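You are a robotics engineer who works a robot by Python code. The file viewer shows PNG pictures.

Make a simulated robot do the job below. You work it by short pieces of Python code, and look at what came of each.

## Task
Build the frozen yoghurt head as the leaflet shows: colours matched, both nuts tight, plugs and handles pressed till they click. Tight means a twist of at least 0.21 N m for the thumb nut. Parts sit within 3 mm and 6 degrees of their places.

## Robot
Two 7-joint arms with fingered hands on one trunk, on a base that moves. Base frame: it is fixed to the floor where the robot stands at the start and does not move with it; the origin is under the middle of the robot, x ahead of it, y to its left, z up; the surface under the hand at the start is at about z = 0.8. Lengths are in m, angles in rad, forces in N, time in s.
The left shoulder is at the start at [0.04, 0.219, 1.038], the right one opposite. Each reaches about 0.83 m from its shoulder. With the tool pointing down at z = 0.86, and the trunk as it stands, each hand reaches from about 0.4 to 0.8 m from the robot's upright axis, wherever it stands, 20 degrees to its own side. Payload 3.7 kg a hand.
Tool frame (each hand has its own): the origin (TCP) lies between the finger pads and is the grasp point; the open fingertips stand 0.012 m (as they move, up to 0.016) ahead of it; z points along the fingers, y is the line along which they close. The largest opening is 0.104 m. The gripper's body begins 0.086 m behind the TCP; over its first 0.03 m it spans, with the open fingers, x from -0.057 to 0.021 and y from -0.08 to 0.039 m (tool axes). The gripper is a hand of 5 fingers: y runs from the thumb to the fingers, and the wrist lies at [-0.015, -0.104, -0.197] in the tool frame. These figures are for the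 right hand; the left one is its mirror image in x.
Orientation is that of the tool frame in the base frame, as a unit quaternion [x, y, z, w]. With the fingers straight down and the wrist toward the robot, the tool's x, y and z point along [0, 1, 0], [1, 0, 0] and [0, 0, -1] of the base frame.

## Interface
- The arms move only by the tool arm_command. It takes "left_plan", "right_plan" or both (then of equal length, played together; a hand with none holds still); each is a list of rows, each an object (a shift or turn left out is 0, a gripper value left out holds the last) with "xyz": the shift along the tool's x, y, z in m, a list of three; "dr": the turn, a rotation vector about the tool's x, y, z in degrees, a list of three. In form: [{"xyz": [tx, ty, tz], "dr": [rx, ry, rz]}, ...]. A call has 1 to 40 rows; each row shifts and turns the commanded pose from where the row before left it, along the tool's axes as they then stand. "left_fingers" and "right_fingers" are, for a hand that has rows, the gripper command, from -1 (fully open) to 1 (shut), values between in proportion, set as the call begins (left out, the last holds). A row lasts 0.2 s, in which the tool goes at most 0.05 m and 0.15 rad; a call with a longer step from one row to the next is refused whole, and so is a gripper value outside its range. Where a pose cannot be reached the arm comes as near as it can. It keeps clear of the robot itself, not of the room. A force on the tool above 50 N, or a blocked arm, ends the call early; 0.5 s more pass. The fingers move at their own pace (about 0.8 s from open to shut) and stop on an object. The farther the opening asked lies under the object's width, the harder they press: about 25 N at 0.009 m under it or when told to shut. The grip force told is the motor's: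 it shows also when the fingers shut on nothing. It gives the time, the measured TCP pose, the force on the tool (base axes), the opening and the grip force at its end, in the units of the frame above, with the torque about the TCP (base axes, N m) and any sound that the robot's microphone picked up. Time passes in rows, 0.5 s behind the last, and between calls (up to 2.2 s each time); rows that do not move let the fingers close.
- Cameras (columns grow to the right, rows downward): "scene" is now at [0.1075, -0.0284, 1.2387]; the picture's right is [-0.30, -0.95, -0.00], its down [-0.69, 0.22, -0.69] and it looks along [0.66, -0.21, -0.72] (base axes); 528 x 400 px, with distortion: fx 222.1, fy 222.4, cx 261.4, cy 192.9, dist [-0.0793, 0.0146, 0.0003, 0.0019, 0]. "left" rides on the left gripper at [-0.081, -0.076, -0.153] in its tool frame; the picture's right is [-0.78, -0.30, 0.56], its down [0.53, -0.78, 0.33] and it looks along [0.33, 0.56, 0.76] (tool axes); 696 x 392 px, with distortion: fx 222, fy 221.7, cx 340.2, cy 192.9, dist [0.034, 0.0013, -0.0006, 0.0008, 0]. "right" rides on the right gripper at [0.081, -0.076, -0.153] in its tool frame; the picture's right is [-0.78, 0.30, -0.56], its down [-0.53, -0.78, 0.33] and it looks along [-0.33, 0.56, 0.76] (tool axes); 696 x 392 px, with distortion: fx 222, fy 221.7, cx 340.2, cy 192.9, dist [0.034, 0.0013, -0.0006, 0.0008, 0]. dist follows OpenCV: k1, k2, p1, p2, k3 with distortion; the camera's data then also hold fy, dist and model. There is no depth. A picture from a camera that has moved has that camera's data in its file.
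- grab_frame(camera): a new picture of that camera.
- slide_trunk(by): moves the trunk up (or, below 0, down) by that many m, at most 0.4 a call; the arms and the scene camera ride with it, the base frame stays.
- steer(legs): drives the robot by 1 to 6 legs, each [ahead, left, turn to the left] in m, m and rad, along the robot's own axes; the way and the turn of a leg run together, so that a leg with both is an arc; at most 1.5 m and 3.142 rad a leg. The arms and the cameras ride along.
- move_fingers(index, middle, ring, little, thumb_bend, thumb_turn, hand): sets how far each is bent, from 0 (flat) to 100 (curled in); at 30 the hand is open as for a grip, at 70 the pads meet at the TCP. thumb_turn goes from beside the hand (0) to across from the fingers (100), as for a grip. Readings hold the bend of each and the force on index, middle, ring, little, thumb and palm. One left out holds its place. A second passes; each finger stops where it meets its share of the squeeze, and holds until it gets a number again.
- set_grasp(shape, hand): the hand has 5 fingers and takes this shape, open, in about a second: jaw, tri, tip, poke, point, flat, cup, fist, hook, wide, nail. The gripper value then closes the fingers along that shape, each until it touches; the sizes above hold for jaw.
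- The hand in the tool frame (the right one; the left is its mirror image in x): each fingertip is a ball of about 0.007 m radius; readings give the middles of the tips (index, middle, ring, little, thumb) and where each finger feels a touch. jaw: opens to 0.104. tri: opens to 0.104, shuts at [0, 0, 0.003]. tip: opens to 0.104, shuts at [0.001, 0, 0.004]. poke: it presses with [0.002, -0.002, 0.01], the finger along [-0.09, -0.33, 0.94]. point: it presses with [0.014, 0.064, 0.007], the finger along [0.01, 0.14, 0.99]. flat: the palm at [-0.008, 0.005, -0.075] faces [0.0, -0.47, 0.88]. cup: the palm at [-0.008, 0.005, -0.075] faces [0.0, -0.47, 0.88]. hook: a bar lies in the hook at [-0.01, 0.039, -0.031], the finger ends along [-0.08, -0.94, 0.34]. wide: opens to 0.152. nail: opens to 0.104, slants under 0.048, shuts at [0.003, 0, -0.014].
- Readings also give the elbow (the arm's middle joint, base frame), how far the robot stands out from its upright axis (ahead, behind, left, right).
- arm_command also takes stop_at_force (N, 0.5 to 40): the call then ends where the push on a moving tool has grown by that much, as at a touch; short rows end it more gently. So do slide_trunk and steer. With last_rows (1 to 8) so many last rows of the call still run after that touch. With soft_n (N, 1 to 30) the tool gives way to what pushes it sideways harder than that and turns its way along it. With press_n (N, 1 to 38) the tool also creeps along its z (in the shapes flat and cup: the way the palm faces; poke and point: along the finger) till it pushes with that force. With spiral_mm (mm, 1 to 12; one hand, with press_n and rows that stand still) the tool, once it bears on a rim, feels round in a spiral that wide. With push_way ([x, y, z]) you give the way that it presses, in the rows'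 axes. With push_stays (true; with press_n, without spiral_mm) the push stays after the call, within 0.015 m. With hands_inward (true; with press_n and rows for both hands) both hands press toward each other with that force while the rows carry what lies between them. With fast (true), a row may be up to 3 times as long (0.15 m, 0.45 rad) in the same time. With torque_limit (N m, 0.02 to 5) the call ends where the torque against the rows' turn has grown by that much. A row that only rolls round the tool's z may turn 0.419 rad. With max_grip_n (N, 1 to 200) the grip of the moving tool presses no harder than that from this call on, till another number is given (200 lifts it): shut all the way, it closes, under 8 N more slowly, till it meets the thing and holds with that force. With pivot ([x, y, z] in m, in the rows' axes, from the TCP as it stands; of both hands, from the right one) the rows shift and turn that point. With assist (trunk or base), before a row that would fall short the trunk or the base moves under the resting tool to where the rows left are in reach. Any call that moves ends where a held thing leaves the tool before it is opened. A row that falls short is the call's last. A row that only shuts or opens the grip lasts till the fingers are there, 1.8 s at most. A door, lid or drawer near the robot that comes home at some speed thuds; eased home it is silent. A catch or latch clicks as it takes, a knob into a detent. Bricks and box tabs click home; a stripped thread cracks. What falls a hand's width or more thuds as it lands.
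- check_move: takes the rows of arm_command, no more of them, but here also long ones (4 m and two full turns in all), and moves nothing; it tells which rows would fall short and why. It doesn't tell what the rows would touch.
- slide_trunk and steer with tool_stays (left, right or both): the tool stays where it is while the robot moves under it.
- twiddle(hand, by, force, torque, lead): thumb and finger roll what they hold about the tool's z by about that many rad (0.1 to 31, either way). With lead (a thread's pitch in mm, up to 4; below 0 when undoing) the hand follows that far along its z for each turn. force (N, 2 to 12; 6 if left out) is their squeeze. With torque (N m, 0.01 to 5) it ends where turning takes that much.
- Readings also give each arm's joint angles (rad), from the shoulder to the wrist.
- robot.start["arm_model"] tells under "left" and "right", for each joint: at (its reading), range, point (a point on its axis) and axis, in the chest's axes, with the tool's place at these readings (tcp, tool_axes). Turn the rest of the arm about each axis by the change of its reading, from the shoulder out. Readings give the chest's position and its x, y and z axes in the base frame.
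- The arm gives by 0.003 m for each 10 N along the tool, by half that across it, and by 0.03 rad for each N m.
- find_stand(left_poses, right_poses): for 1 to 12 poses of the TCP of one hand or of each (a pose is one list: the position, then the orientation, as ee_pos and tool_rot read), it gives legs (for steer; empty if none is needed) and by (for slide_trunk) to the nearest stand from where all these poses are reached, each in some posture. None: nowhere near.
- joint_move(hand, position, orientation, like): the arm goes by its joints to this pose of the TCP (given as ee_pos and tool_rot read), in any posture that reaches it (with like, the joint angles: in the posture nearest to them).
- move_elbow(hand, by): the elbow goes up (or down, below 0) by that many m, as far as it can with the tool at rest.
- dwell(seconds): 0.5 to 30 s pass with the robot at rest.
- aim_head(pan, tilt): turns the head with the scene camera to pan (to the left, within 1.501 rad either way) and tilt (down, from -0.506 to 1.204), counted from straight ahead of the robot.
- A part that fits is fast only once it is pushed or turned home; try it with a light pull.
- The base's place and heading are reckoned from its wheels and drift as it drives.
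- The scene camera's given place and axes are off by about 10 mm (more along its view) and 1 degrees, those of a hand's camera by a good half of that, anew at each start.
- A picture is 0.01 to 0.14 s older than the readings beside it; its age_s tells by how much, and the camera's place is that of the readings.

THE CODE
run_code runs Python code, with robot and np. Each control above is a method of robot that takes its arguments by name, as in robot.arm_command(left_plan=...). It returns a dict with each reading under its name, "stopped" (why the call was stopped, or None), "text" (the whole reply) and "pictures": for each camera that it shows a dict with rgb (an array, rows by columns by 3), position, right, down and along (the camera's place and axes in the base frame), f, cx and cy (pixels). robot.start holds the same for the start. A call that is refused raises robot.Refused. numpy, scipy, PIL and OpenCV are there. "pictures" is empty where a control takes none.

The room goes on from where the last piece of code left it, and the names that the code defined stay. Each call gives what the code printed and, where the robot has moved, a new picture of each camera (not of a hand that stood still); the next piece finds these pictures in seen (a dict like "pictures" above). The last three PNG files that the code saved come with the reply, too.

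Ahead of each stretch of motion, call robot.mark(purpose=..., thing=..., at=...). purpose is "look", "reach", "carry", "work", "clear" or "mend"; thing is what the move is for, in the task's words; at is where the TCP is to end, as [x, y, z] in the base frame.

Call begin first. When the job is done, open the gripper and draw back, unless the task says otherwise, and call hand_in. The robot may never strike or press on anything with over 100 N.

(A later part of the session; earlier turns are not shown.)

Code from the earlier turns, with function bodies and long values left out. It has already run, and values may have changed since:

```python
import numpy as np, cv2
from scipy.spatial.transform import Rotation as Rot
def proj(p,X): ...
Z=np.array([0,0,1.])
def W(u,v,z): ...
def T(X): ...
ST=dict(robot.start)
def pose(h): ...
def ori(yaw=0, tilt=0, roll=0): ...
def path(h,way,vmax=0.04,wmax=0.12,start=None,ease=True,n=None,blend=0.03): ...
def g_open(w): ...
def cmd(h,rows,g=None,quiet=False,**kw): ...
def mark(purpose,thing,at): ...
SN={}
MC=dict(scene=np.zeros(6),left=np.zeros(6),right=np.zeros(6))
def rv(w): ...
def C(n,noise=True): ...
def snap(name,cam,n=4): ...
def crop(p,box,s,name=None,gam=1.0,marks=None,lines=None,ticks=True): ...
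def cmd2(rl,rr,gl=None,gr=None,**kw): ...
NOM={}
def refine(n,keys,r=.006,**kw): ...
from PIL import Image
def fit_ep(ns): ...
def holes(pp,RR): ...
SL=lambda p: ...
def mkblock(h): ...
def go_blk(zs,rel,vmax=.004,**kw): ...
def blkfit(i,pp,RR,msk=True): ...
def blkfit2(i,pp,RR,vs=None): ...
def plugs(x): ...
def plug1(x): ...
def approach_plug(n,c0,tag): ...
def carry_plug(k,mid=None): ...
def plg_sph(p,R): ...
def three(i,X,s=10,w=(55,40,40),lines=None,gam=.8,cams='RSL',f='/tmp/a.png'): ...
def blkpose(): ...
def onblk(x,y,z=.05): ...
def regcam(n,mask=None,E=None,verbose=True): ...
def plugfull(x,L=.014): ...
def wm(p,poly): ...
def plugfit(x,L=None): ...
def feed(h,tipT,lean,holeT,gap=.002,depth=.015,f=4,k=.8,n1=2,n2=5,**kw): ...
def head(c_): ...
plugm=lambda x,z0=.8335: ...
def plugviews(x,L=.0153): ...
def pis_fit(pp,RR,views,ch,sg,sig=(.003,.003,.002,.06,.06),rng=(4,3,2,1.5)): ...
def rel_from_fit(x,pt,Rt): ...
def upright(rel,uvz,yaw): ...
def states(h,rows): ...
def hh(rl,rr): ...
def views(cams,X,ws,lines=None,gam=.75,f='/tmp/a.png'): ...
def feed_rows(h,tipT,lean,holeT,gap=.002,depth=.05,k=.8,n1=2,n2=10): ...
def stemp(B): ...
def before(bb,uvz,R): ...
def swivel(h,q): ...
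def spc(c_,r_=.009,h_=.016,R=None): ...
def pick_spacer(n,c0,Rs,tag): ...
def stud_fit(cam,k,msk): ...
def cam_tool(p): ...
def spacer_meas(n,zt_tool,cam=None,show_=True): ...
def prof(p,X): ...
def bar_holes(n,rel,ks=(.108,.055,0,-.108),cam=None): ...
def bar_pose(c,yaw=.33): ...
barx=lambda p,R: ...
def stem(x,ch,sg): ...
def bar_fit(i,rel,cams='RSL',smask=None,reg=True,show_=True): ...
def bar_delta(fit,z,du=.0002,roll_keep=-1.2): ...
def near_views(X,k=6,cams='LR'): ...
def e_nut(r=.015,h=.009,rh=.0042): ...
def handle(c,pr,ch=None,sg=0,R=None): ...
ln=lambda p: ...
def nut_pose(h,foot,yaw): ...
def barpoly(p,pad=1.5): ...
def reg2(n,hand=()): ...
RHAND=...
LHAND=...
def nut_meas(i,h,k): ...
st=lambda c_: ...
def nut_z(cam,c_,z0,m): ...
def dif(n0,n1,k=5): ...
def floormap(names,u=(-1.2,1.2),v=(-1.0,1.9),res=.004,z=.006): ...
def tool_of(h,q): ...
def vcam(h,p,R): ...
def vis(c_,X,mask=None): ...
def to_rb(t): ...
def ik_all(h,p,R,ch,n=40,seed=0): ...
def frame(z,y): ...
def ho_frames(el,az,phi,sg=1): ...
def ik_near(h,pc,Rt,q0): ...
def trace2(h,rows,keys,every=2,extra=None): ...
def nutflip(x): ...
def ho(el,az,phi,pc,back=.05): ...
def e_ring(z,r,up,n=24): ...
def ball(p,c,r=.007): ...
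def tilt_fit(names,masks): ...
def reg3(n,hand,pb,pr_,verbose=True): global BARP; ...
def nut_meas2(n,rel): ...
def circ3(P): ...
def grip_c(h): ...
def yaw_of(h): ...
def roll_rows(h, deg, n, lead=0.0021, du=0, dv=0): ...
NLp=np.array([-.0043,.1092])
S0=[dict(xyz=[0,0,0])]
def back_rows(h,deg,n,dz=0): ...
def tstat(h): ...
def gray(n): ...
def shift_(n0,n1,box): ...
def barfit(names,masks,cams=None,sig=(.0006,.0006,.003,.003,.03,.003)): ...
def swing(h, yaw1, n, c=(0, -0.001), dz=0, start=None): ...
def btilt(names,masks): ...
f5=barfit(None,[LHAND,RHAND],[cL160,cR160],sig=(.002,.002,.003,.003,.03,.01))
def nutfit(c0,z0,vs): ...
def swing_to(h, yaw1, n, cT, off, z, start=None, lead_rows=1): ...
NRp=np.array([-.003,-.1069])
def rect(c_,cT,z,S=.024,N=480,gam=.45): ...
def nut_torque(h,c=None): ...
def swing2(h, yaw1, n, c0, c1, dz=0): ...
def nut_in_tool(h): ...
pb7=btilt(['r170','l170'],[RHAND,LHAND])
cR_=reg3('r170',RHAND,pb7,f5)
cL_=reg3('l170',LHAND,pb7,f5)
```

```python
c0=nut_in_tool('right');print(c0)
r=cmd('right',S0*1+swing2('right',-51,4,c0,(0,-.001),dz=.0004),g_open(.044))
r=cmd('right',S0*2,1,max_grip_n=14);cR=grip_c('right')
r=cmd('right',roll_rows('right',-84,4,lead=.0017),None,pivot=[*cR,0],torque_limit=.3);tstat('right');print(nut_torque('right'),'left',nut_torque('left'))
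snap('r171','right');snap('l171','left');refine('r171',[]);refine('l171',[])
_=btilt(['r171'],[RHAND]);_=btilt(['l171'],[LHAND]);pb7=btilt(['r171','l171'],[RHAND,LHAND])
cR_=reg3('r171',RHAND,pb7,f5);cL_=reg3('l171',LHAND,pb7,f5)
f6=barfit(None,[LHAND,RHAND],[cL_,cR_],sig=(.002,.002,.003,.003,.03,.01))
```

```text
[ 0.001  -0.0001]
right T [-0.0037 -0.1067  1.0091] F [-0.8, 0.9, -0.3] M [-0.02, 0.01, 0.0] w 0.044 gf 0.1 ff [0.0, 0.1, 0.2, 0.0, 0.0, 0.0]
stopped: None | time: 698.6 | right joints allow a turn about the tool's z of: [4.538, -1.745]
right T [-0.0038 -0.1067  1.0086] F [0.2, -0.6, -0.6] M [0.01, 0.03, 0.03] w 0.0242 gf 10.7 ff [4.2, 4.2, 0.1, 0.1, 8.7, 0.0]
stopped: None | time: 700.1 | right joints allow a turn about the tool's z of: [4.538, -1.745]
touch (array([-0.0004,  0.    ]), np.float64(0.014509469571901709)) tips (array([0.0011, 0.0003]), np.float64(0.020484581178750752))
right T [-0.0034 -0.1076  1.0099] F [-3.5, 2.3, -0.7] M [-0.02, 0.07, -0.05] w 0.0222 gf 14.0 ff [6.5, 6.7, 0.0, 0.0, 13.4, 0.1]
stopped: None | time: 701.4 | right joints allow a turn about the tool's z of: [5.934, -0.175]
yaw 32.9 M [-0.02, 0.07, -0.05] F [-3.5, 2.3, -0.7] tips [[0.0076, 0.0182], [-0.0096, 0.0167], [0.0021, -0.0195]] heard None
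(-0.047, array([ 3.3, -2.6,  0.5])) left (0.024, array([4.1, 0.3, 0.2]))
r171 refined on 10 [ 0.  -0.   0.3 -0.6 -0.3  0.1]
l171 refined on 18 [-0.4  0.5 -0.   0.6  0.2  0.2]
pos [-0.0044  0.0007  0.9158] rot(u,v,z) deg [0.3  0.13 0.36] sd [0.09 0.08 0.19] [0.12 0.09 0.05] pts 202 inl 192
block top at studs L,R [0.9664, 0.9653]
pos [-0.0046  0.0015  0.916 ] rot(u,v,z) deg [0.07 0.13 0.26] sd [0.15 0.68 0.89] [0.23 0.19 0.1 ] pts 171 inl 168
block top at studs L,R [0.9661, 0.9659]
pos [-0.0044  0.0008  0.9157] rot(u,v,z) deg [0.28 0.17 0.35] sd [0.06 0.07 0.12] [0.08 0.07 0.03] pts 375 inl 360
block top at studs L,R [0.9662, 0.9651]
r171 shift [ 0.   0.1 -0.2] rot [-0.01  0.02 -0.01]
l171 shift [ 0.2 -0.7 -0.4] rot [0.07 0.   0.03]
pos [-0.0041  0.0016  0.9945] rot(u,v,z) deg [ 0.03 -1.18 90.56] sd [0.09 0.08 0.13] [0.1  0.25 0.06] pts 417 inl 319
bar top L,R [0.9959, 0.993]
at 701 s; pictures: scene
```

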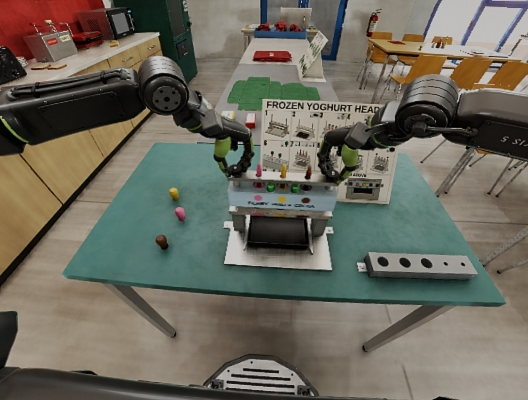

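```python
mark('work','left thumb nut',W(*NLp,1.009))
def left_stroke(lim=.12,grip=14,deg=102,n=5,y0=55):
    global r
    c0=nut_in_tool('left');Ft=pose('left')[1].inv().apply(ST['left_force'])[:2];c0=c0+Ft*.00015
    r=cmd('left',S0+swing2('left',y0,5,c0,(0,-.0006)),g_open(.044),quiet=True)
    r=cmd('left',S0*2+roll_rows('left',deg,n,lead=.0014),1,max_grip_n=grip,pivot=[0,-.0006,0],torque_limit=lim,quiet=True)
    print('yaw %.0f'%yaw_of('left'),'z %.4f'%T(pose('left')[0])[2],'torque',nut_torque('left'),'centre',np.round(nut_in_tool('left'),4),ST['left_finger forces'],r['stopped'],r.get('heard'),'right',nut_torque('right')[0])
    return r['stopped'] is None and nut_torque('left')[0]<.06
ok=left_stroke()
if ok: ok=left_stroke()
snap('r172','right');snap('l172','left');refine('r172',[]);refine('l172',[]);pb7=btilt(['r172','l172'],[RHAND,LHAND])
cR_=reg3('r172',RHAND,pb7,f5);cL_=reg3('l172',LHAND,pb7,f5)
Image.fromarray(np.hstack([rect(cL_,NLp,1.0100),rect(cR_,NRp,1.0088)])).save('/tmp/a.png')
```

```text
yaw -47 z 1.0107 torque (0.0, array([ 0.1, -1.2,  0.3])) centre [ 0.0013 -0.0004] [7.5, 6.5, 0.1, 0.0, 13.5, 0.1] None None right 0.043
yaw -47 z 1.0100 torque (0.025, array([-4.6,  0.4, -0.1])) centre [ 0.0007 -0.0011] [7.4, 7.0, 0.0, 0.0, 14.3, 0.0] None None right -0.027
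r172 refined on 10 [ 0.1 -0.9 -0.2 -1.5  0.1 -0.1]
l172 refined on 18 [-0.4  0.5  0.4  0.6 -0.2  0. ]
pos [-0.0043  0.0013  0.9156] rot(u,v,z) deg [0.04 0.14 0.2 ] sd [0.06 0.07 0.12] [0.08 0.07 0.04] pts 367 inl 352
block top at studs L,R [0.9657, 0.9655]
r172 shift [ 0.   0.1 -0.1] rot [0.02 0.05 0.02]
l172 shift [ 0.1 -0.5 -0.3] rot [ 0.02 -0.04 -0.01]
at 713 s; pictures: scene, a.png
```

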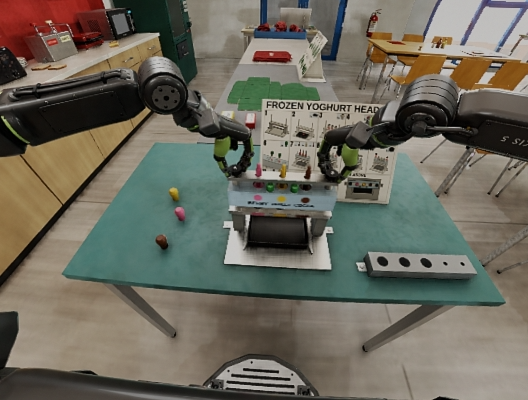

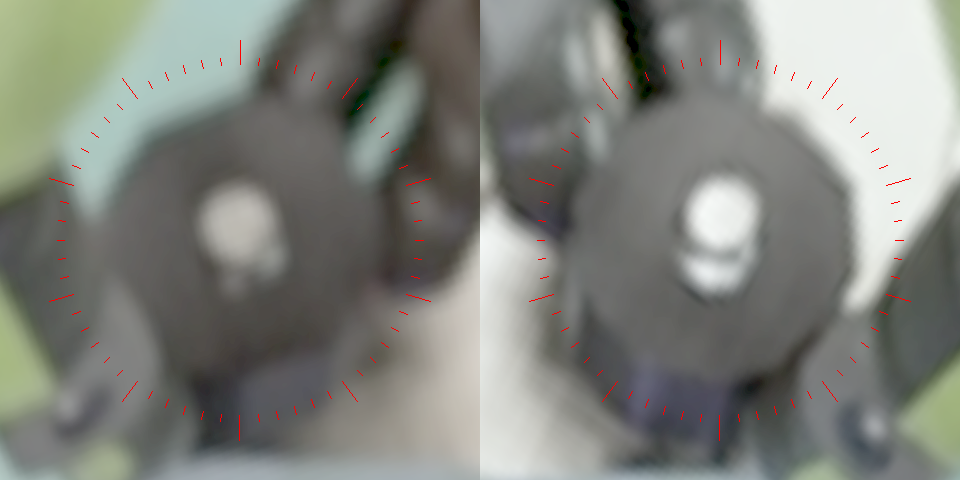

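```python
for i in range(4):
    ok=left_stroke(lim=.1,n=6)
    if not ok: break
snap('r173','right');snap('l173','left');refine('r173',[]);refine('l173',[]);pb7=btilt(['r173','l173'],[RHAND,LHAND])
cR_=reg3('r173',RHAND,pb7,f5);cL_=reg3('l173',LHAND,pb7,f5)
Image.fromarray(np.hstack([rect(cL_,NLp,1.009),rect(cR_,NRp,1.0088)])).save('/tmp/a.png')
```

```text
yaw -47 z 1.0094 torque (0.016, array([-3.9,  0.9,  0.3])) centre [ 0.001 -0.002] [8.6, 6.1, 0.0, 0.0, 13.1, 0.0] None None right -0.037
yaw -47 z 1.0091 torque (0.07, array([-0.5,  5. , -0.3])) centre [-0.0015 -0.0022] [9.1, 8.4, 0.0, 0.0, 11.2, 0.1] None None right -0.028
r173 refined on 10 [-0.1  0.1 -1.1  0.3  0.9  0.2]
l173 refined on 19 [-0.4  0.9 -0.2 -0.3  0.7  0.3]
pos [-0.0045  0.001   0.916 ] rot(u,v,z) deg [0.02 0.13 0.22] sd [0.07 0.07 0.13] [0.09 0.08 0.04] pts 362 inl 335
block top at studs L,R [0.9661, 0.966]
r173 shift [-0.1 -0.  -0.2] rot [0.02 0.01 0.  ]
l173 shift [ 0.3 -0.3  0.4] rot [-0.   -0.01 -0.05]
at 725 s; pictures: scene, a.png
```

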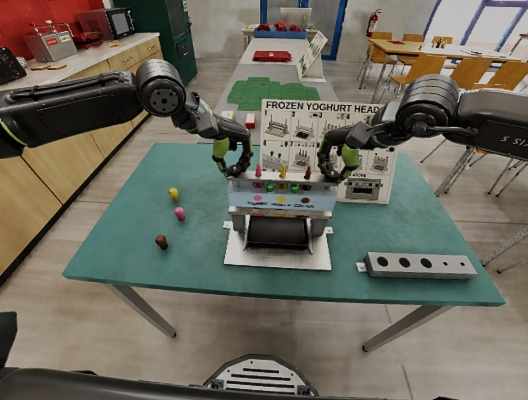

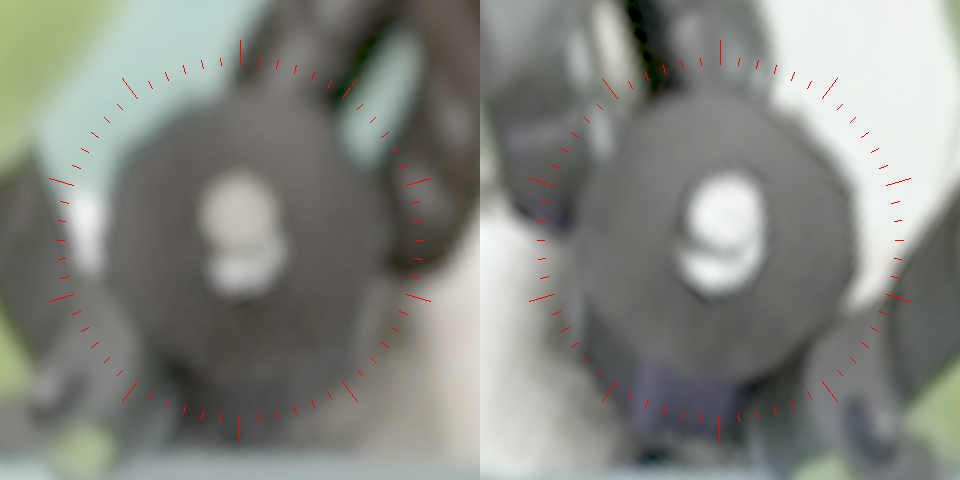

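```python
mark('work','right thumb nut',pose('right')[0])
c0=nut_in_tool('right');print(c0,nut_torque('right'))
r=cmd('right',S0+roll_rows('right',80,16,lead=.0013),1,max_grip_n=200,pivot=[0,-.0003,0],torque_limit=.29);tstat('right');print(nut_torque('right'),'left',nut_torque('left'))
snap('r174','right');snap('l174','left');c1=reg3('r174',RHAND,pb7,f5)
Image.fromarray(np.hstack([rect(cR_,NRp,1.0088),rect(c1,NRp,1.0088)])).save('/tmp/a.png')
```

```text
[ 0.0029 -0.0001] (-0.028, array([ 2.4, -1.1, -0.3]))
right T [-0.0037 -0.108   1.0086] F [-4.8, 1.3, -0.8] M [0.05, 0.04, 0.14] w 0.0172 gf 25.3 ff [11.9, 9.8, 0.0, 0.0, 27.0, 0.1]
stopped: None | time: 728.3 | right joints allow a turn about the tool's z of: [4.538, -1.571]
yaw -46.7 M [0.05, 0.04, 0.14] F [-4.8, 1.3, -0.8] tips [[0.0096, 0.016], [-0.0091, 0.0148], [-0.0026, -0.0188]] heard None
(0.136, array([-3.6, -3.5,  0.8])) left (0.058, array([-1.5,  5.3, -0.3]))
r174 shift [-1.7  0.4  0. ] rot [ 0.    0.   -0.03]
at 728 s; pictures: scene, right, a.png
```

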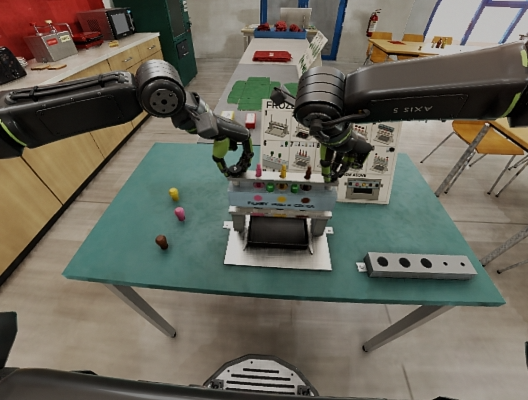

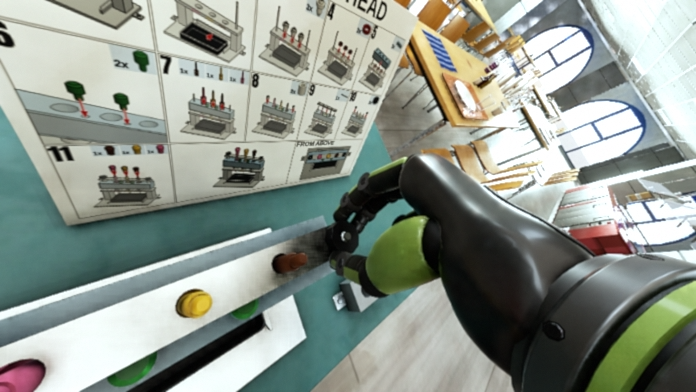

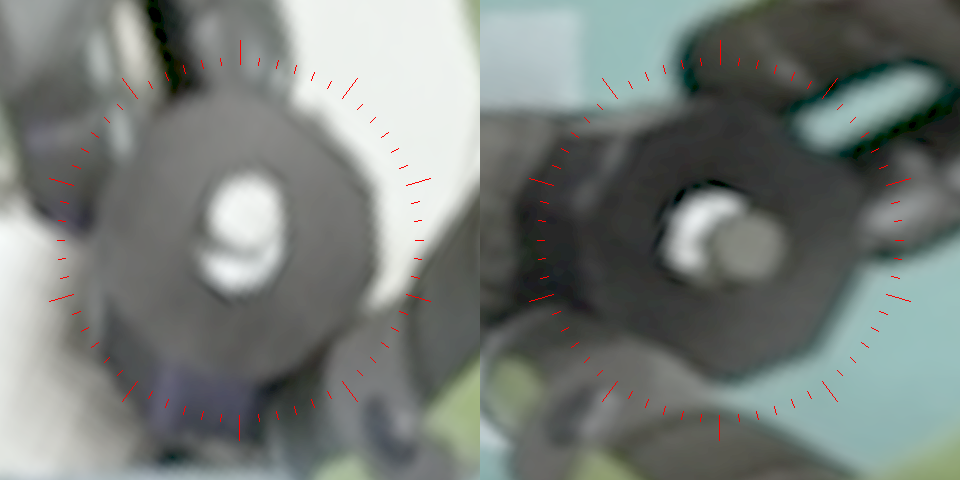

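```python
def c_rel(h):
    return nut_in_tool(h)+pose(h)[1].inv().apply(ST[h+'_force'])[:2]*.00015
cr0,cl0=c_rel('right'),c_rel('left');print(cr0,cl0)
rr=S0+swing2('right',33,4,(-.0005,-.0012),(0,-.001))+S0*4;rl=S0*4+swing2('left',55,5,(-.0008,-.0012),(0,-.0006))
hh(rl,rr)
r=cmd2(rl,rr,g_open(.044),g_open(.044))
mark('work','left thumb nut',pose('left')[0])
r=cmd('left',S0*2,1,max_grip_n=200);cL=grip_c('left');tstat('left')
```

```text
[ 0.0007 -0.0011] [-0.0014 -0.001 ]
hand to hand [0.06 0.07 0.08 0.1  0.1  0.06 0.05 0.07 0.05]
left T [-0.0042  0.1116  1.0091] F [-0.3, 0.6, 0.6] M [-0.03, -0.03, 0.01] w 0.0437 gf 0.1 ff [0.0, 0.0, 0.0, 0.1, 0.1, 0.1]
right T [-0.0032 -0.1071  1.0085] F [-0.2, -0.4, -0.3] M [0.02, -0.01, 0.0] w 0.0447 gf 0.0 ff [0.0, 0.0, 0.1, 0.0, 0.0, 0.0]
stopped: None | time: 733.0 | left joints allow a turn about the tool's z of: [4.538, -1.396] | right joints allow a turn about the tool's z of: [1.222, -0.175]
left T [-0.0045  0.111   1.0088] F [0.7, -1.9, 0.8] M [0.01, -0.01, 0.01] w 0.0173 gf 17.6 ff [9.7, 8.1, 0.0, 0.1, 18.3, 0.0]
stopped: None | time: 735.3 | left joints allow a turn about the tool's z of: [4.538, -1.396]
touch (array([-0.0014, -0.0012]), np.float64(0.014750872040601541)) tips (array([-0.0018, -0.0015]), np.float64(0.01870712788384638))
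yaw 55.2 M [0.01, -0.01, 0.01] F [0.7, -1.9, 0.8] tips [[-0.0092, 0.0157], [0.0089, 0.0139], [-0.0001, -0.0201]] heard None
at 735 s; pictures: scene, right, left
```

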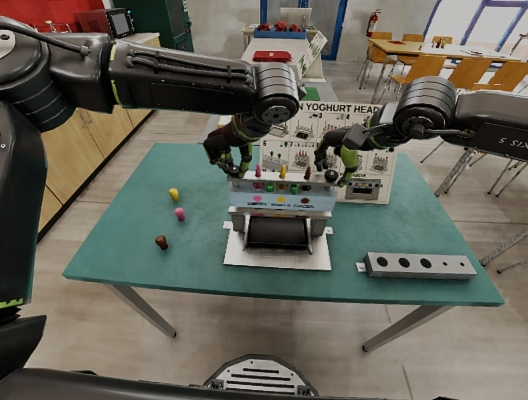

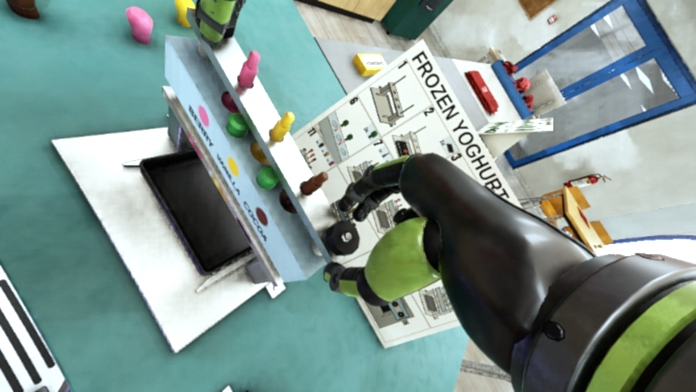

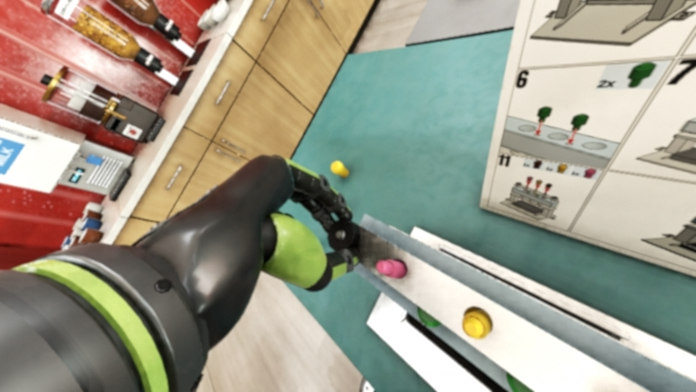

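```python
r=cmd('left',S0+roll_rows('left',54,9,lead=.0013),None,pivot=[-.0012,-.0012,0],torque_limit=.29);tstat('left');print(nut_torque('left'),ST['left_bend'])
snap('r175','right');snap('l175','left');c1=reg3('l175',LHAND,pb7,f5)
Image.fromarray(np.hstack([rect(cL_,NLp,1.0088),rect(c1,NLp,1.0088)])).save('/tmp/a.png')
```

```text
left T [-0.0036  0.1113  1.0087] F [-0.1, -0.2, 0.0] M [0.01, -0.01, 0.07] w 0.0165 gf 25.4 ff [13.4, 14.4, 0.0, 0.1, 24.3, 0.0]
stopped: None | time: 737.8 | left joints allow a turn about the tool's z of: [3.665, -2.269]
yaw 1.4 M [0.01, -0.01, 0.07] F [-0.1, -0.2, 0.0] tips [[-0.0098, 0.0149], [0.0089, 0.0139], [-0.001, -0.0202]] heard None
(0.07, array([-0.2, -0.1, -0. ])) [63.0, 65.0, 100.0, 100.0, 60.0, 100.0]
l175 shift [ 0.3 -0.   0.2] rot [-0.03 -0.01  0.03]
at 738 s; pictures: scene, left, a.png
```

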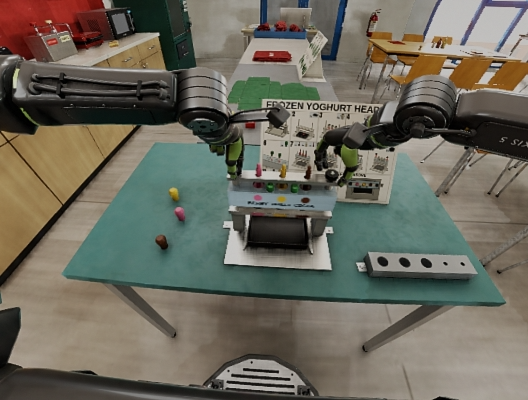

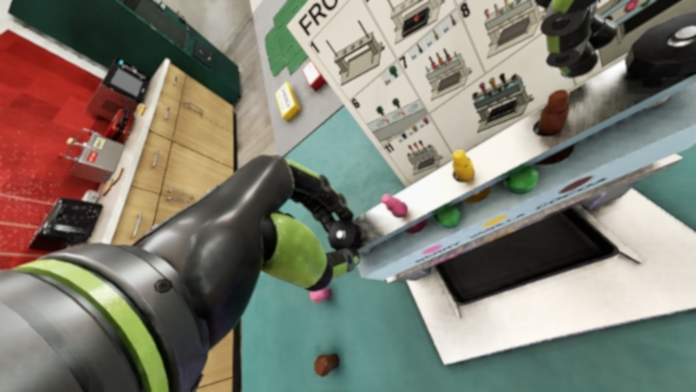

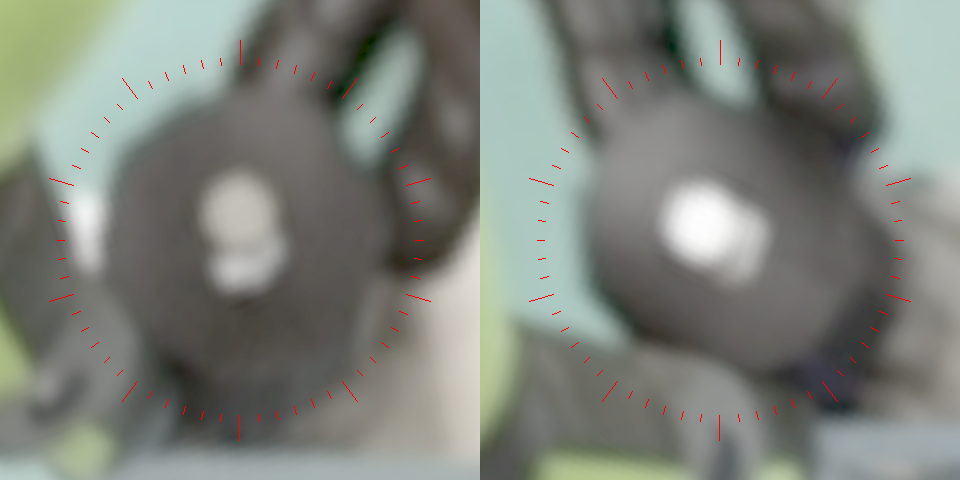

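```python
r=cmd('left',roll_rows('left',49,8,lead=.0013),None,pivot=[-.0012,-.0016,0],torque_limit=.22);tstat('left');print(nut_torque('left'),ST['left_bend'])
snap('r176','right');snap('l176','left');refine('r176',[]);refine('l176',[]);pb7=btilt(['r176','l176'],[RHAND,LHAND])
cR_=reg3('r176',RHAND,pb7,f5);cL_=reg3('l176',LHAND,pb7,f5)
Image.fromarray(np.hstack([rect(cL_,NLp,1.0086),rect(cR_,NRp,1.0086)])).save('/tmp/a.png')
```

```text
left T [-0.0036  0.1086  1.0086] F [-0.6, -2.3, 1.0] M [-0.01, -0.02, 0.11] w 0.0171 gf 25.0 ff [15.8, 15.8, 0.0, 0.0, 23.8, 0.0]
stopped: None | time: 739.8 | left joints allow a turn about the tool's z of: [2.793, -3.142]
yaw -47.5 M [-0.01, -0.02, 0.11] F [-0.6, -2.3, 1.0] tips [[-0.0085, 0.0162], [0.0089, 0.0139], [-0.001, -0.0202]] heard None
(0.108, array([-1.6,  1.8, -1. ])) [63.0, 65.0, 100.0, 100.0, 60.0, 100.0]
r176 refined on 9 [ 0.1 -0.3 -0.6 -1.1  0.4  0. ]
l176 refined on 16 [ 0.1  0.6  0.4  0.3 -0.5  0.4]
pos [-0.0044  0.0011  0.9159] rot(u,v,z) deg [-0.05  0.17  0.21] sd [0.06 0.07 0.12] [0.08 0.08 0.04] pts 376 inl 347
block top at studs L,R [0.9658, 0.966]
r176 shift [-0.1 -0.  -0.1] rot [-0.01  0.07  0.02]
l176 shift [ 0.2 -0.2 -0.1] rot [-0.03 -0.09 -0.07]
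at 740 s; pictures: scene, left, a.png
```

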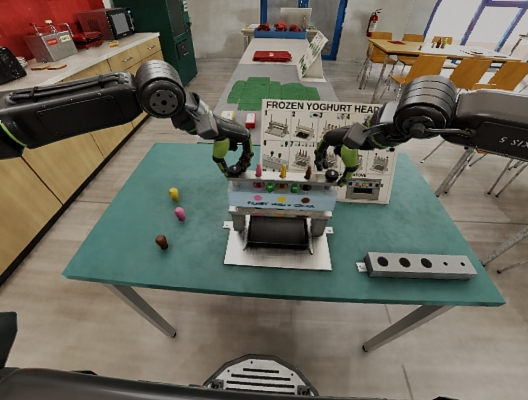

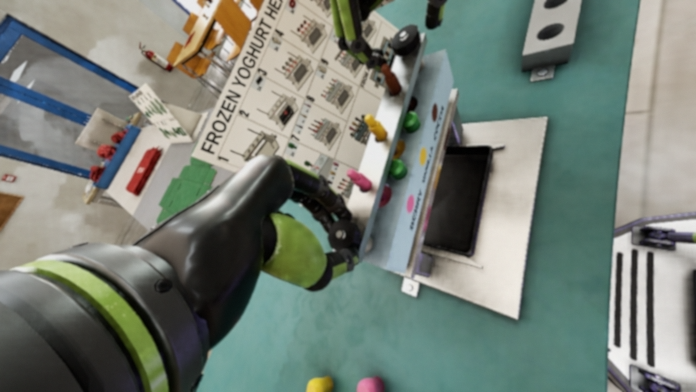

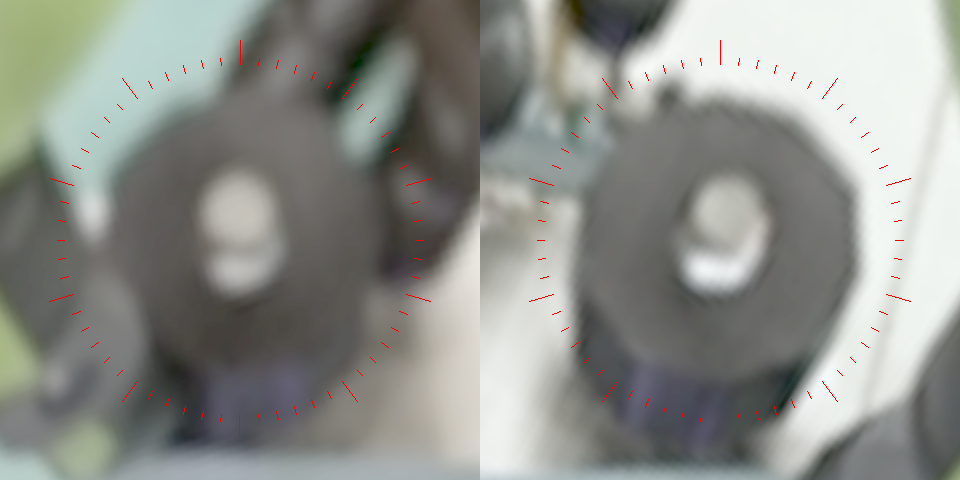

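```python
mark('work','right thumb nut',pose('right')[0])
r=cmd('right',S0*2,1,max_grip_n=200);cR=grip_c('right');tstat('right')
r=cmd('right',S0+roll_rows('right',80,14,lead=.0013),None,pivot=[cR[0]/2,cR[1],0],torque_limit=.27);tstat('right');print(nut_torque('right'),'left',nut_torque('left'))
snap('r177','right');snap('l177','left');c1=reg3('r177',RHAND,pb7,f5)
Image.fromarray(np.hstack([rect(cR_,NRp,1.0086),rect(c1,NRp,1.0086)])).save('/tmp/a.png')
```

```text
right T [-0.004  -0.1058  1.0084] F [-1.7, 0.3, -0.7] M [0.01, 0.03, 0.08] w 0.0186 gf 24.9 ff [11.3, 10.8, 0.0, 0.1, 23.9, 0.0]
stopped: None | time: 741.7 | right joints allow a turn about the tool's z of: [5.934, -0.175]
touch (array([-0.0008, -0.0005]), np.float64(0.014561404110979663)) tips (array([-0.0005, -0.0001]), np.float64(0.0191480008088035))
yaw 32.5 M [0.01, 0.03, 0.08] F [-1.7, 0.3, -0.7] tips [[0.009, 0.0166], [-0.0099, 0.0166], [-0.0007, -0.0192]] heard None
right T [-0.0045 -0.1094  1.0083] F [-3.1, -2.0, -0.2] M [0.04, 0.02, 0.35] w 0.0165 gf 25.2 ff [18.3, 8.1, 0.0, 0.0, 27.3, 0.1]
stopped: stopped in row 10 (right hand): the torque grew by the amount asked; the commanded pose is now the measured one | time: 745.0 | right joints allow a turn about the tool's z of: [5.236, -1.047] | stopped in row 10 (right hand): the torque grew by the amount asked; the commanded pose is now the measured one
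yaw -11.1 M [0.04, 0.02, 0.35] F [-3.1, -2.0, -0.2] tips [[0.009, 0.0166], [-0.01, 0.0129], [-0.0022, -0.0191]] heard None
(0.347, array([-3.1, -1.9,  0.2])) left (0.088, array([-2.3,  0.8, -0.6]))
r177 shift [-0.   0.7 -0.2] rot [ 0.05 -0.03 -0.14]
at 745 s; pictures: scene, right, a.png
```

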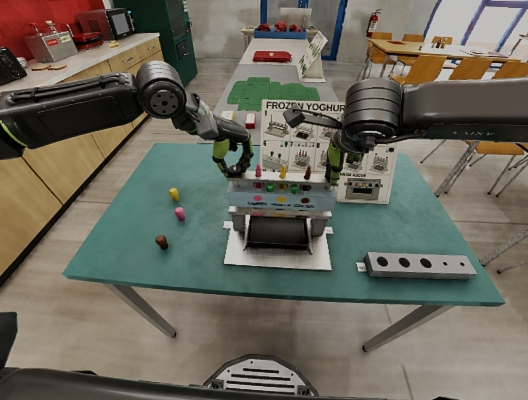

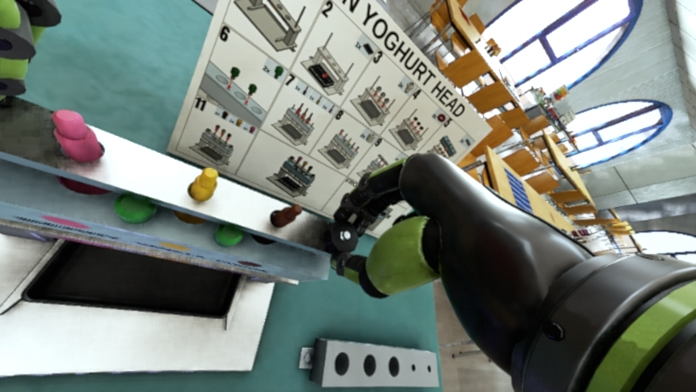

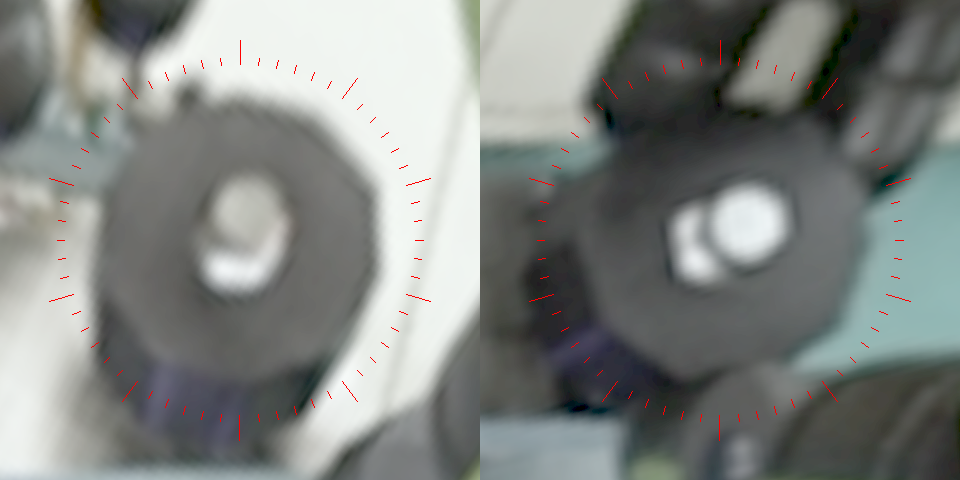

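```python
p,R=pose('right');pT=T(p);RP=W(-.02,-.275,1.06)
rr=S0+path('right',[(W(pT[0],pT[1]-.002,1.04),ori(-2)),(RP,ori(35))],vmax=.035,wmax=.14,blend=.015)
cl0=c_rel('left');print(cl0,len(rr))
rl=S0*4+swing2('left',55,5,(-.0008,-.0015),(-.001,-.0006))
n=max(len(rl),len(rr));rl=S0*(n-len(rl))+rl;rr=rr+S0*(n-len(rr))
hh(rl,rr);trace2('right',rr,['stems','nuts','leaf','bar'],every=1)
print(robot.check_move(left_plan=rl,right_plan=rr)['text'])
```

```text
[-0.0023 -0.001 ] 8
hand to hand [0.07 0.08 0.1  0.14 0.15 0.16 0.19 0.2  0.2 ]
0 [ 2.21  0.64 -1.98  2.04 -1.82  1.36 -1.55] 0.0 [ 0.26 -0.39  0.15] {'stems': (0.046, 12), 'nuts': (0.009, 15), 'leaf': (0.164, 16), 'bar': (0.01, 18)}
1 [ 2.22  0.68 -1.95  2.02 -1.78  1.33 -1.66] 0.0 [ 0.25 -0.4   0.15] {'stems': (0.048, 15), 'nuts': (0.011, 15), 'leaf': (0.17, 16), 'bar': (0.019, 18)}
2 [ 2.23  0.77 -1.91  2.   -1.7   1.28 -1.88] 0.0 [ 0.23 -0.43  0.14] {'stems': (0.056, 15), 'nuts': (0.023, 15), 'leaf': (0.181, 16), 'bar': (0.036, 15)}
3 [ 2.23  0.91 -1.9   2.01 -1.66  1.22 -2.14] 0.0 [ 0.21 -0.46  0.12] {'stems': (0.082, 15), 'nuts': (0.034, 15), 'leaf': (0.185, 19), 'bar': (0.042, 15)}
4 [ 2.23  1.04 -1.88  1.99 -1.58  1.18 -2.42] 0.0 [ 0.18 -0.48  0.1 ] {'stems': (0.111, 15), 'nuts': (0.056, 15), 'leaf': (0.19, 19), 'bar': (0.062, 15)}
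5 [ 2.11  1.16 -1.72  1.94 -1.5   1.22 -2.71] 0.0 [ 0.17 -0.5   0.07] {'stems': (0.14, 16), 'nuts': (0.083, 15), 'leaf': (0.196, 19), 'bar': (0.088, 15)}
6 [ 1.59  1.2  -1.08  1.86 -1.51  1.42 -2.98] 0.0 [ 0.17 -0.51  0.01] {'stems': (0.168, 16), 'nuts': (0.113, 15), 'leaf': (0.202, 19), 'bar': (0.117, 15)}
7 [ 1.38  1.16 -0.78  1.86 -1.57  1.54 -3.  ] 0.16 [ 0.18 -0.5  -0.01] {'stems': (0.183, 16), 'nuts': (0.128, 15), 'leaf': (0.206, 19), 'bar': (0.132, 15)}
8 [ 1.37  1.16 -0.78  1.86 -1.57  1.54 -3.  ] 0.16 [ 0.18 -0.5  -0.01] {'stems': (0.183, 16), 'nuts': (0.128, 15), 'leaf': (0.206, 19), 'bar': (0.132, 15)}
min clearance 0.009 end [ 1.37  1.16 -0.78  1.86 -1.57  1.54 -3.  ]
right hand would fall short: row 8, 9 (row 8: joint 7 at its end (1 is at the shoulder); short by 0.013 m and 0.052 rad; another posture of the arm reaches the last pose; with assist the robot looks for a place from which the rows are in reach)
left fingertips at the last pose, as now bent (base frame): [[0.516, 0.052, 1.005], [0.503, 0.065, 1.005], [0.478, 0.063, 1.074], [0.469, 0.072, 1.08], [0.483, 0.036, 1.005]]
right fingertips at the last pose, as now bent (base frame): [[0.398, -0.306, 1.056], [0.402, -0.324, 1.057], [0.39, -0.344, 1.126], [0.393, -0.356, 1.131], [0.369, -0.328, 1.057]]
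at 745 s; pictures: scene
```

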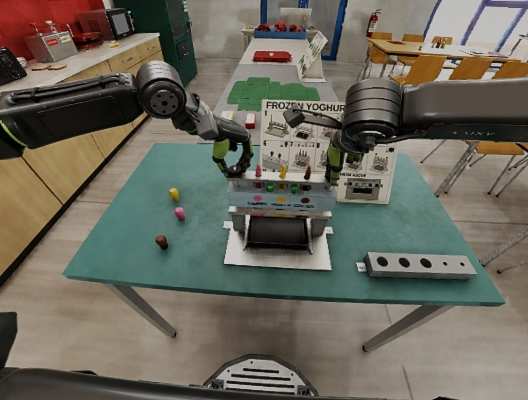

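```python
def cam_at(h,p,R):
    m=MC[h];o0,R0=NOM[h];o=o0+R0@m[:3];Rc=R.as_matrix()@R0@rv(m[3:]);q=dict(C('r177' if h=='right' else 'l177'));q['position']=p+R.apply(o);q['right'],q['down'],q['along']=Rc[:,0],Rc[:,1],Rc[:,2];return q
q=cam_at('right',*pose('right'));print(proj(q,W(-.003,.057,1.0236)),proj(C('r177'),W(-.003,.057,1.0236)))
for P_,o_ in(((-.02,-.275,1.06),(15,0,0)),((-.05,-.27,1.02),(15,0,0)),((-.08,-.26,1.03),(10,15,0)),((-.08,-.25,1.03),(10,15,20)),((-.08,-.25,1.03),(10,15,-20)),((-.06,-.24,1.03),(15,10,25))):
    q=cam_at('right',W(*P_),ori(*o_));print(P_,o_,'cam',np.round(T(q['position']),3),[np.round(proj(q,W(-.003,v_,1.04))) for v_ in(.057,.002,-.053)])
```

```text
[ 68.9837 112.167 ] [ 64.7634 114.4129]
(-0.02, -0.275, 1.06) (15, 0, 0) cam [-0.118 -0.212  1.213] [array([ -19., -143.]), array([ 74., -48.]), array([147.,  26.])]
(-0.05, -0.27, 1.02) (15, 0, 0) cam [-0.148 -0.207  1.173] [array([  20., -223.]), array([ 117., -111.]), array([190., -25.])]
(-0.08, -0.26, 1.03) (10, 15, 0) cam [-0.209 -0.195  1.158] [array([  67., -101.]), array([143., -29.]), array([204.,  29.])]
(-0.08, -0.25, 1.03) (10, 15, 20) cam [-0.204 -0.242  1.178] [array([141.,  50.]), array([182.,  74.]), array([223.,  97.])]
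(-0.08, -0.25, 1.03) (10, 15, -20) cam [-0.207 -0.136  1.12 ] [array([   4., -421.]), array([ 152., -171.]), array([231., -38.])]
(-0.06, -0.24, 1.03) (15, 10, 25) cam [-0.167 -0.255  1.189] [array([165.,  67.]), array([199.,  87.]), array([234., 108.])]
at 745 s; pictures: none, as the robot has not moved
```

```python
RP=W(-.04,-.25,1.045)
rr=S0+path('right',[(W(pT[0],pT[1]-.002,1.04),ori(-8)),(RP,ori(10,8,22))],vmax=.035,wmax=.14,blend=.015)
rl=S0*4+swing2('left',55,5,(-.0012,-.0012),(-.001,-.0006))
n=max(len(rl),len(rr));rl=S0*(n-len(rl))+rl;rr=rr+S0*(n-len(rr))
hh(rl,rr);trace2('right',rr,['stems','nuts','leaf','bar'],every=0)
t=robot.check_move(left_plan=rl,right_plan=rr)['text'];print(t[:200])
if t.startswith('every'):
    mark('clear','right thumb nut',RP)
    r=cmd2(rl,rr,g_open(.044),g_open(.046))
    mark('work','left thumb nut',pose('left')[0])
    r=cmd('left',S0*2,1,max_grip_n=200);cL=grip_c('left');tstat('left')
```

```text
hand to hand [0.07 0.08 0.11 0.17 0.18 0.21 0.22 0.22 0.21]
min clearance 0.009 end [ 2.21  1.47 -1.89  2.05 -1.4   0.96 -2.59]
every row is in reach
left fingertips at the last pose, as now bent (base frame): [[0.516, 0.052, 1.005], [0.503, 0.064, 1.005], [0.478, 0.063, 1.074], [0.469, 0.071, 1.08], [0.483, 0.035, 1.005]]
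rig
left T [-0.0057  0.1096  1.008 ] F [0.2, 0.7, -0.1] M [0.0, 0.02, 0.03] w 0.0447 gf 0.1 ff [0.0, 0.0, 0.1, 0.0, 0.0, 0.0]
right T [-0.0399 -0.2472  1.0454] F [0.6, -0.3, 0.8] M [0.0, -0.02, 0.0] w 0.0459 gf 0.0 ff [0.0, 0.0, 0.0, 0.0, 0.1, 0.0]
stopped: None | time: 749.6 | left joints allow a turn about the tool's z of: [4.538, -1.396] | right joints allow a turn about the tool's z of: [5.76, -0.175]
left T [-0.0054  0.1093  1.0077] F [-0.7, -1.2, -0.1] M [-0.04, -0.04, 0.02] w 0.0205 gf 25.0 ff [11.6, 9.6, 0.0, 0.0, 22.3, 0.1]
stopped: None | time: 752.3 | left joints allow a turn about the tool's z of: [4.538, -1.396]
touch (array([0.0001, 0.0002]), np.float64(0.014592537480427051)) tips (array([-0.0003, -0.0003]), np.float64(0.019056221972273104))
yaw 55.1 M [-0.04, -0.04, 0.02] F [-0.7, -1.2, -0.1] tips [[-0.0084, 0.017], [0.0098, 0.0159], [0.0003, -0.0193]] heard None
at 752 s; pictures: scene, right, left
```

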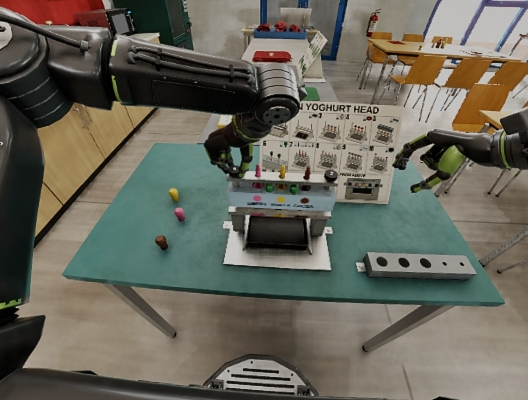

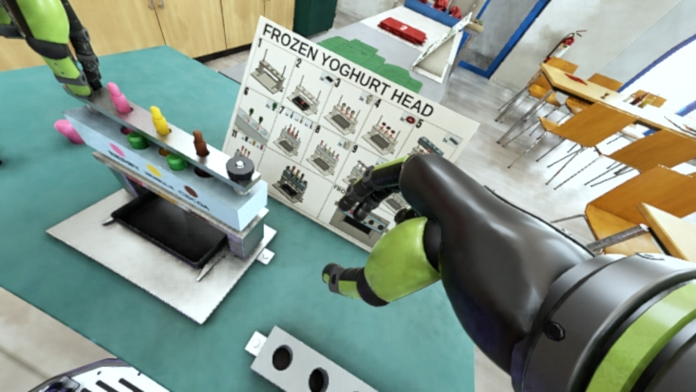

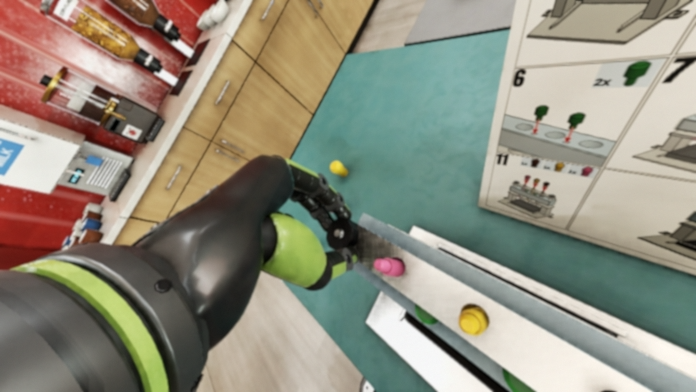

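```python
r=cmd('left',roll_rows('left',54,9,lead=.0013),None,pivot=[0,-.0012,0],torque_limit=.27);tstat('left');print(nut_torque('left'),ST['left_bend'])
snap('l178','left');c1=reg3('l178',LHAND,pb7,f5)
Image.fromarray(np.hstack([rect(cL_,NLp,1.0084),rect(c1,NLp,1.0084)])).save('/tmp/a.png')
```

```text
left T [-0.0052  0.11    1.0083] F [0.9, 0.2, -0.3] M [-0.03, 0.01, 0.27] w 0.0207 gf 24.9 ff [12.4, 14.0, 0.1, 0.1, 27.3, 0.0]
stopped: stopped in row 6 (left hand): the torque grew by the amount asked; the commanded pose is now the measured one | time: 754.2 | left joints allow a turn about the tool's z of: [4.014, -1.92] | stopped in row 6 (left hand): the torque grew by the amount asked; the commanded pose is now the measured one
yaw 24.0 M [-0.03, 0.01, 0.27] F [0.9, 0.2, -0.3] tips [[-0.0084, 0.0178], [0.0093, 0.0165], [-0.0043, -0.019]] heard None
(0.27, array([0. , 0.9, 0.3])) [62.0, 64.0, 100.0, 100.0, 60.0, 99.0]
l178 shift [ 0.9  0.7 -0.9] rot [ 0.03  0.01 -0.01]
at 754 s; pictures: scene, left, a.png
```

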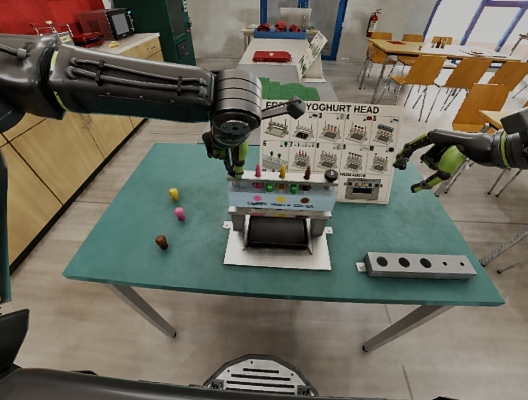

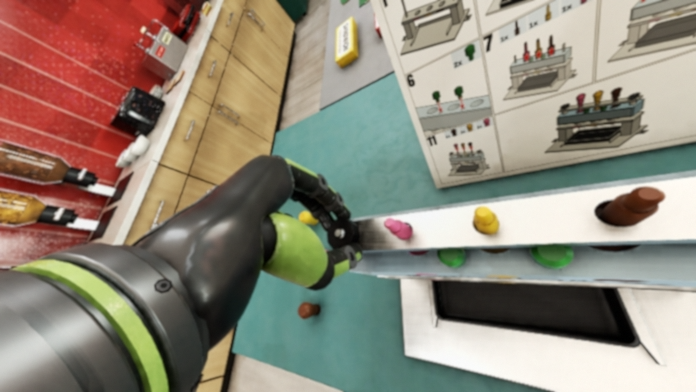

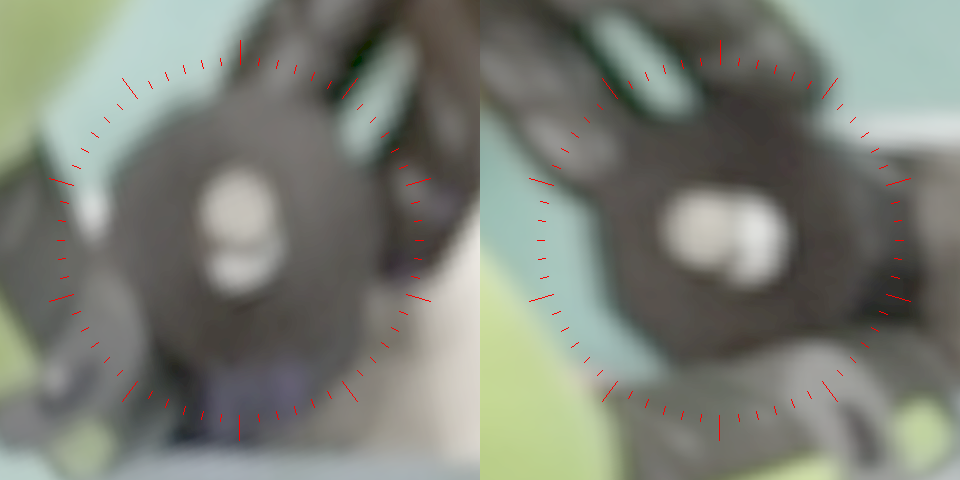

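```python
rows=[dict(xyz=[-.0003,0,0],dr=[0,0,2.5])]*6
r=cmd('left',rows,None,torque_limit=.07);tstat('left');print(nut_torque('left'),ST['left_bend'])
snap('l179','left');snap('r179','right');snap('s179','scene');c2=reg3('l179',LHAND,pb7,f5)
Image.fromarray(np.hstack([rect(c1,NLp,1.0084),rect(c2,NLp,1.0084)])).save('/tmp/a.png')
crop(SN['r179'],(30,60,300,260),5,'/tmp/b.png',gam=.8);
```

```text
left T [-0.004   0.1128  1.0075] F [3.5, 5.6, 0.5] M [-0.01, -0.09, 0.09] w 0.0182 gf 25.1 ff [10.7, 6.7, 0.0, 0.1, 13.3, 0.0]
stopped: stopped in row 3 (left hand): the torque grew by the amount asked; the commanded pose is now the measured one | time: 755.1 | left joints allow a turn about the tool's z of: [4.014, -1.92] | stopped in row 3 (left hand): the torque grew by the amount asked; the commanded pose is now the measured one
yaw 22.1 M [-0.01, -0.09, 0.09] F [3.5, 5.6, 0.5] tips [[-0.0081, 0.0156], [0.0092, 0.0129], [0.0151, -0.0111]] heard None
(0.095, array([ 5.1,  4.2, -0.3])) [64.0, 67.0, 100.0, 100.0, 62.0, 100.0]
l179 shift [ 1.2 -0.2  0.2] rot [ 0.   -0.   -0.08]
/tmp/b.png origin 30 60 scale 5
at 755 s; pictures: scene, a.png, b.png
```

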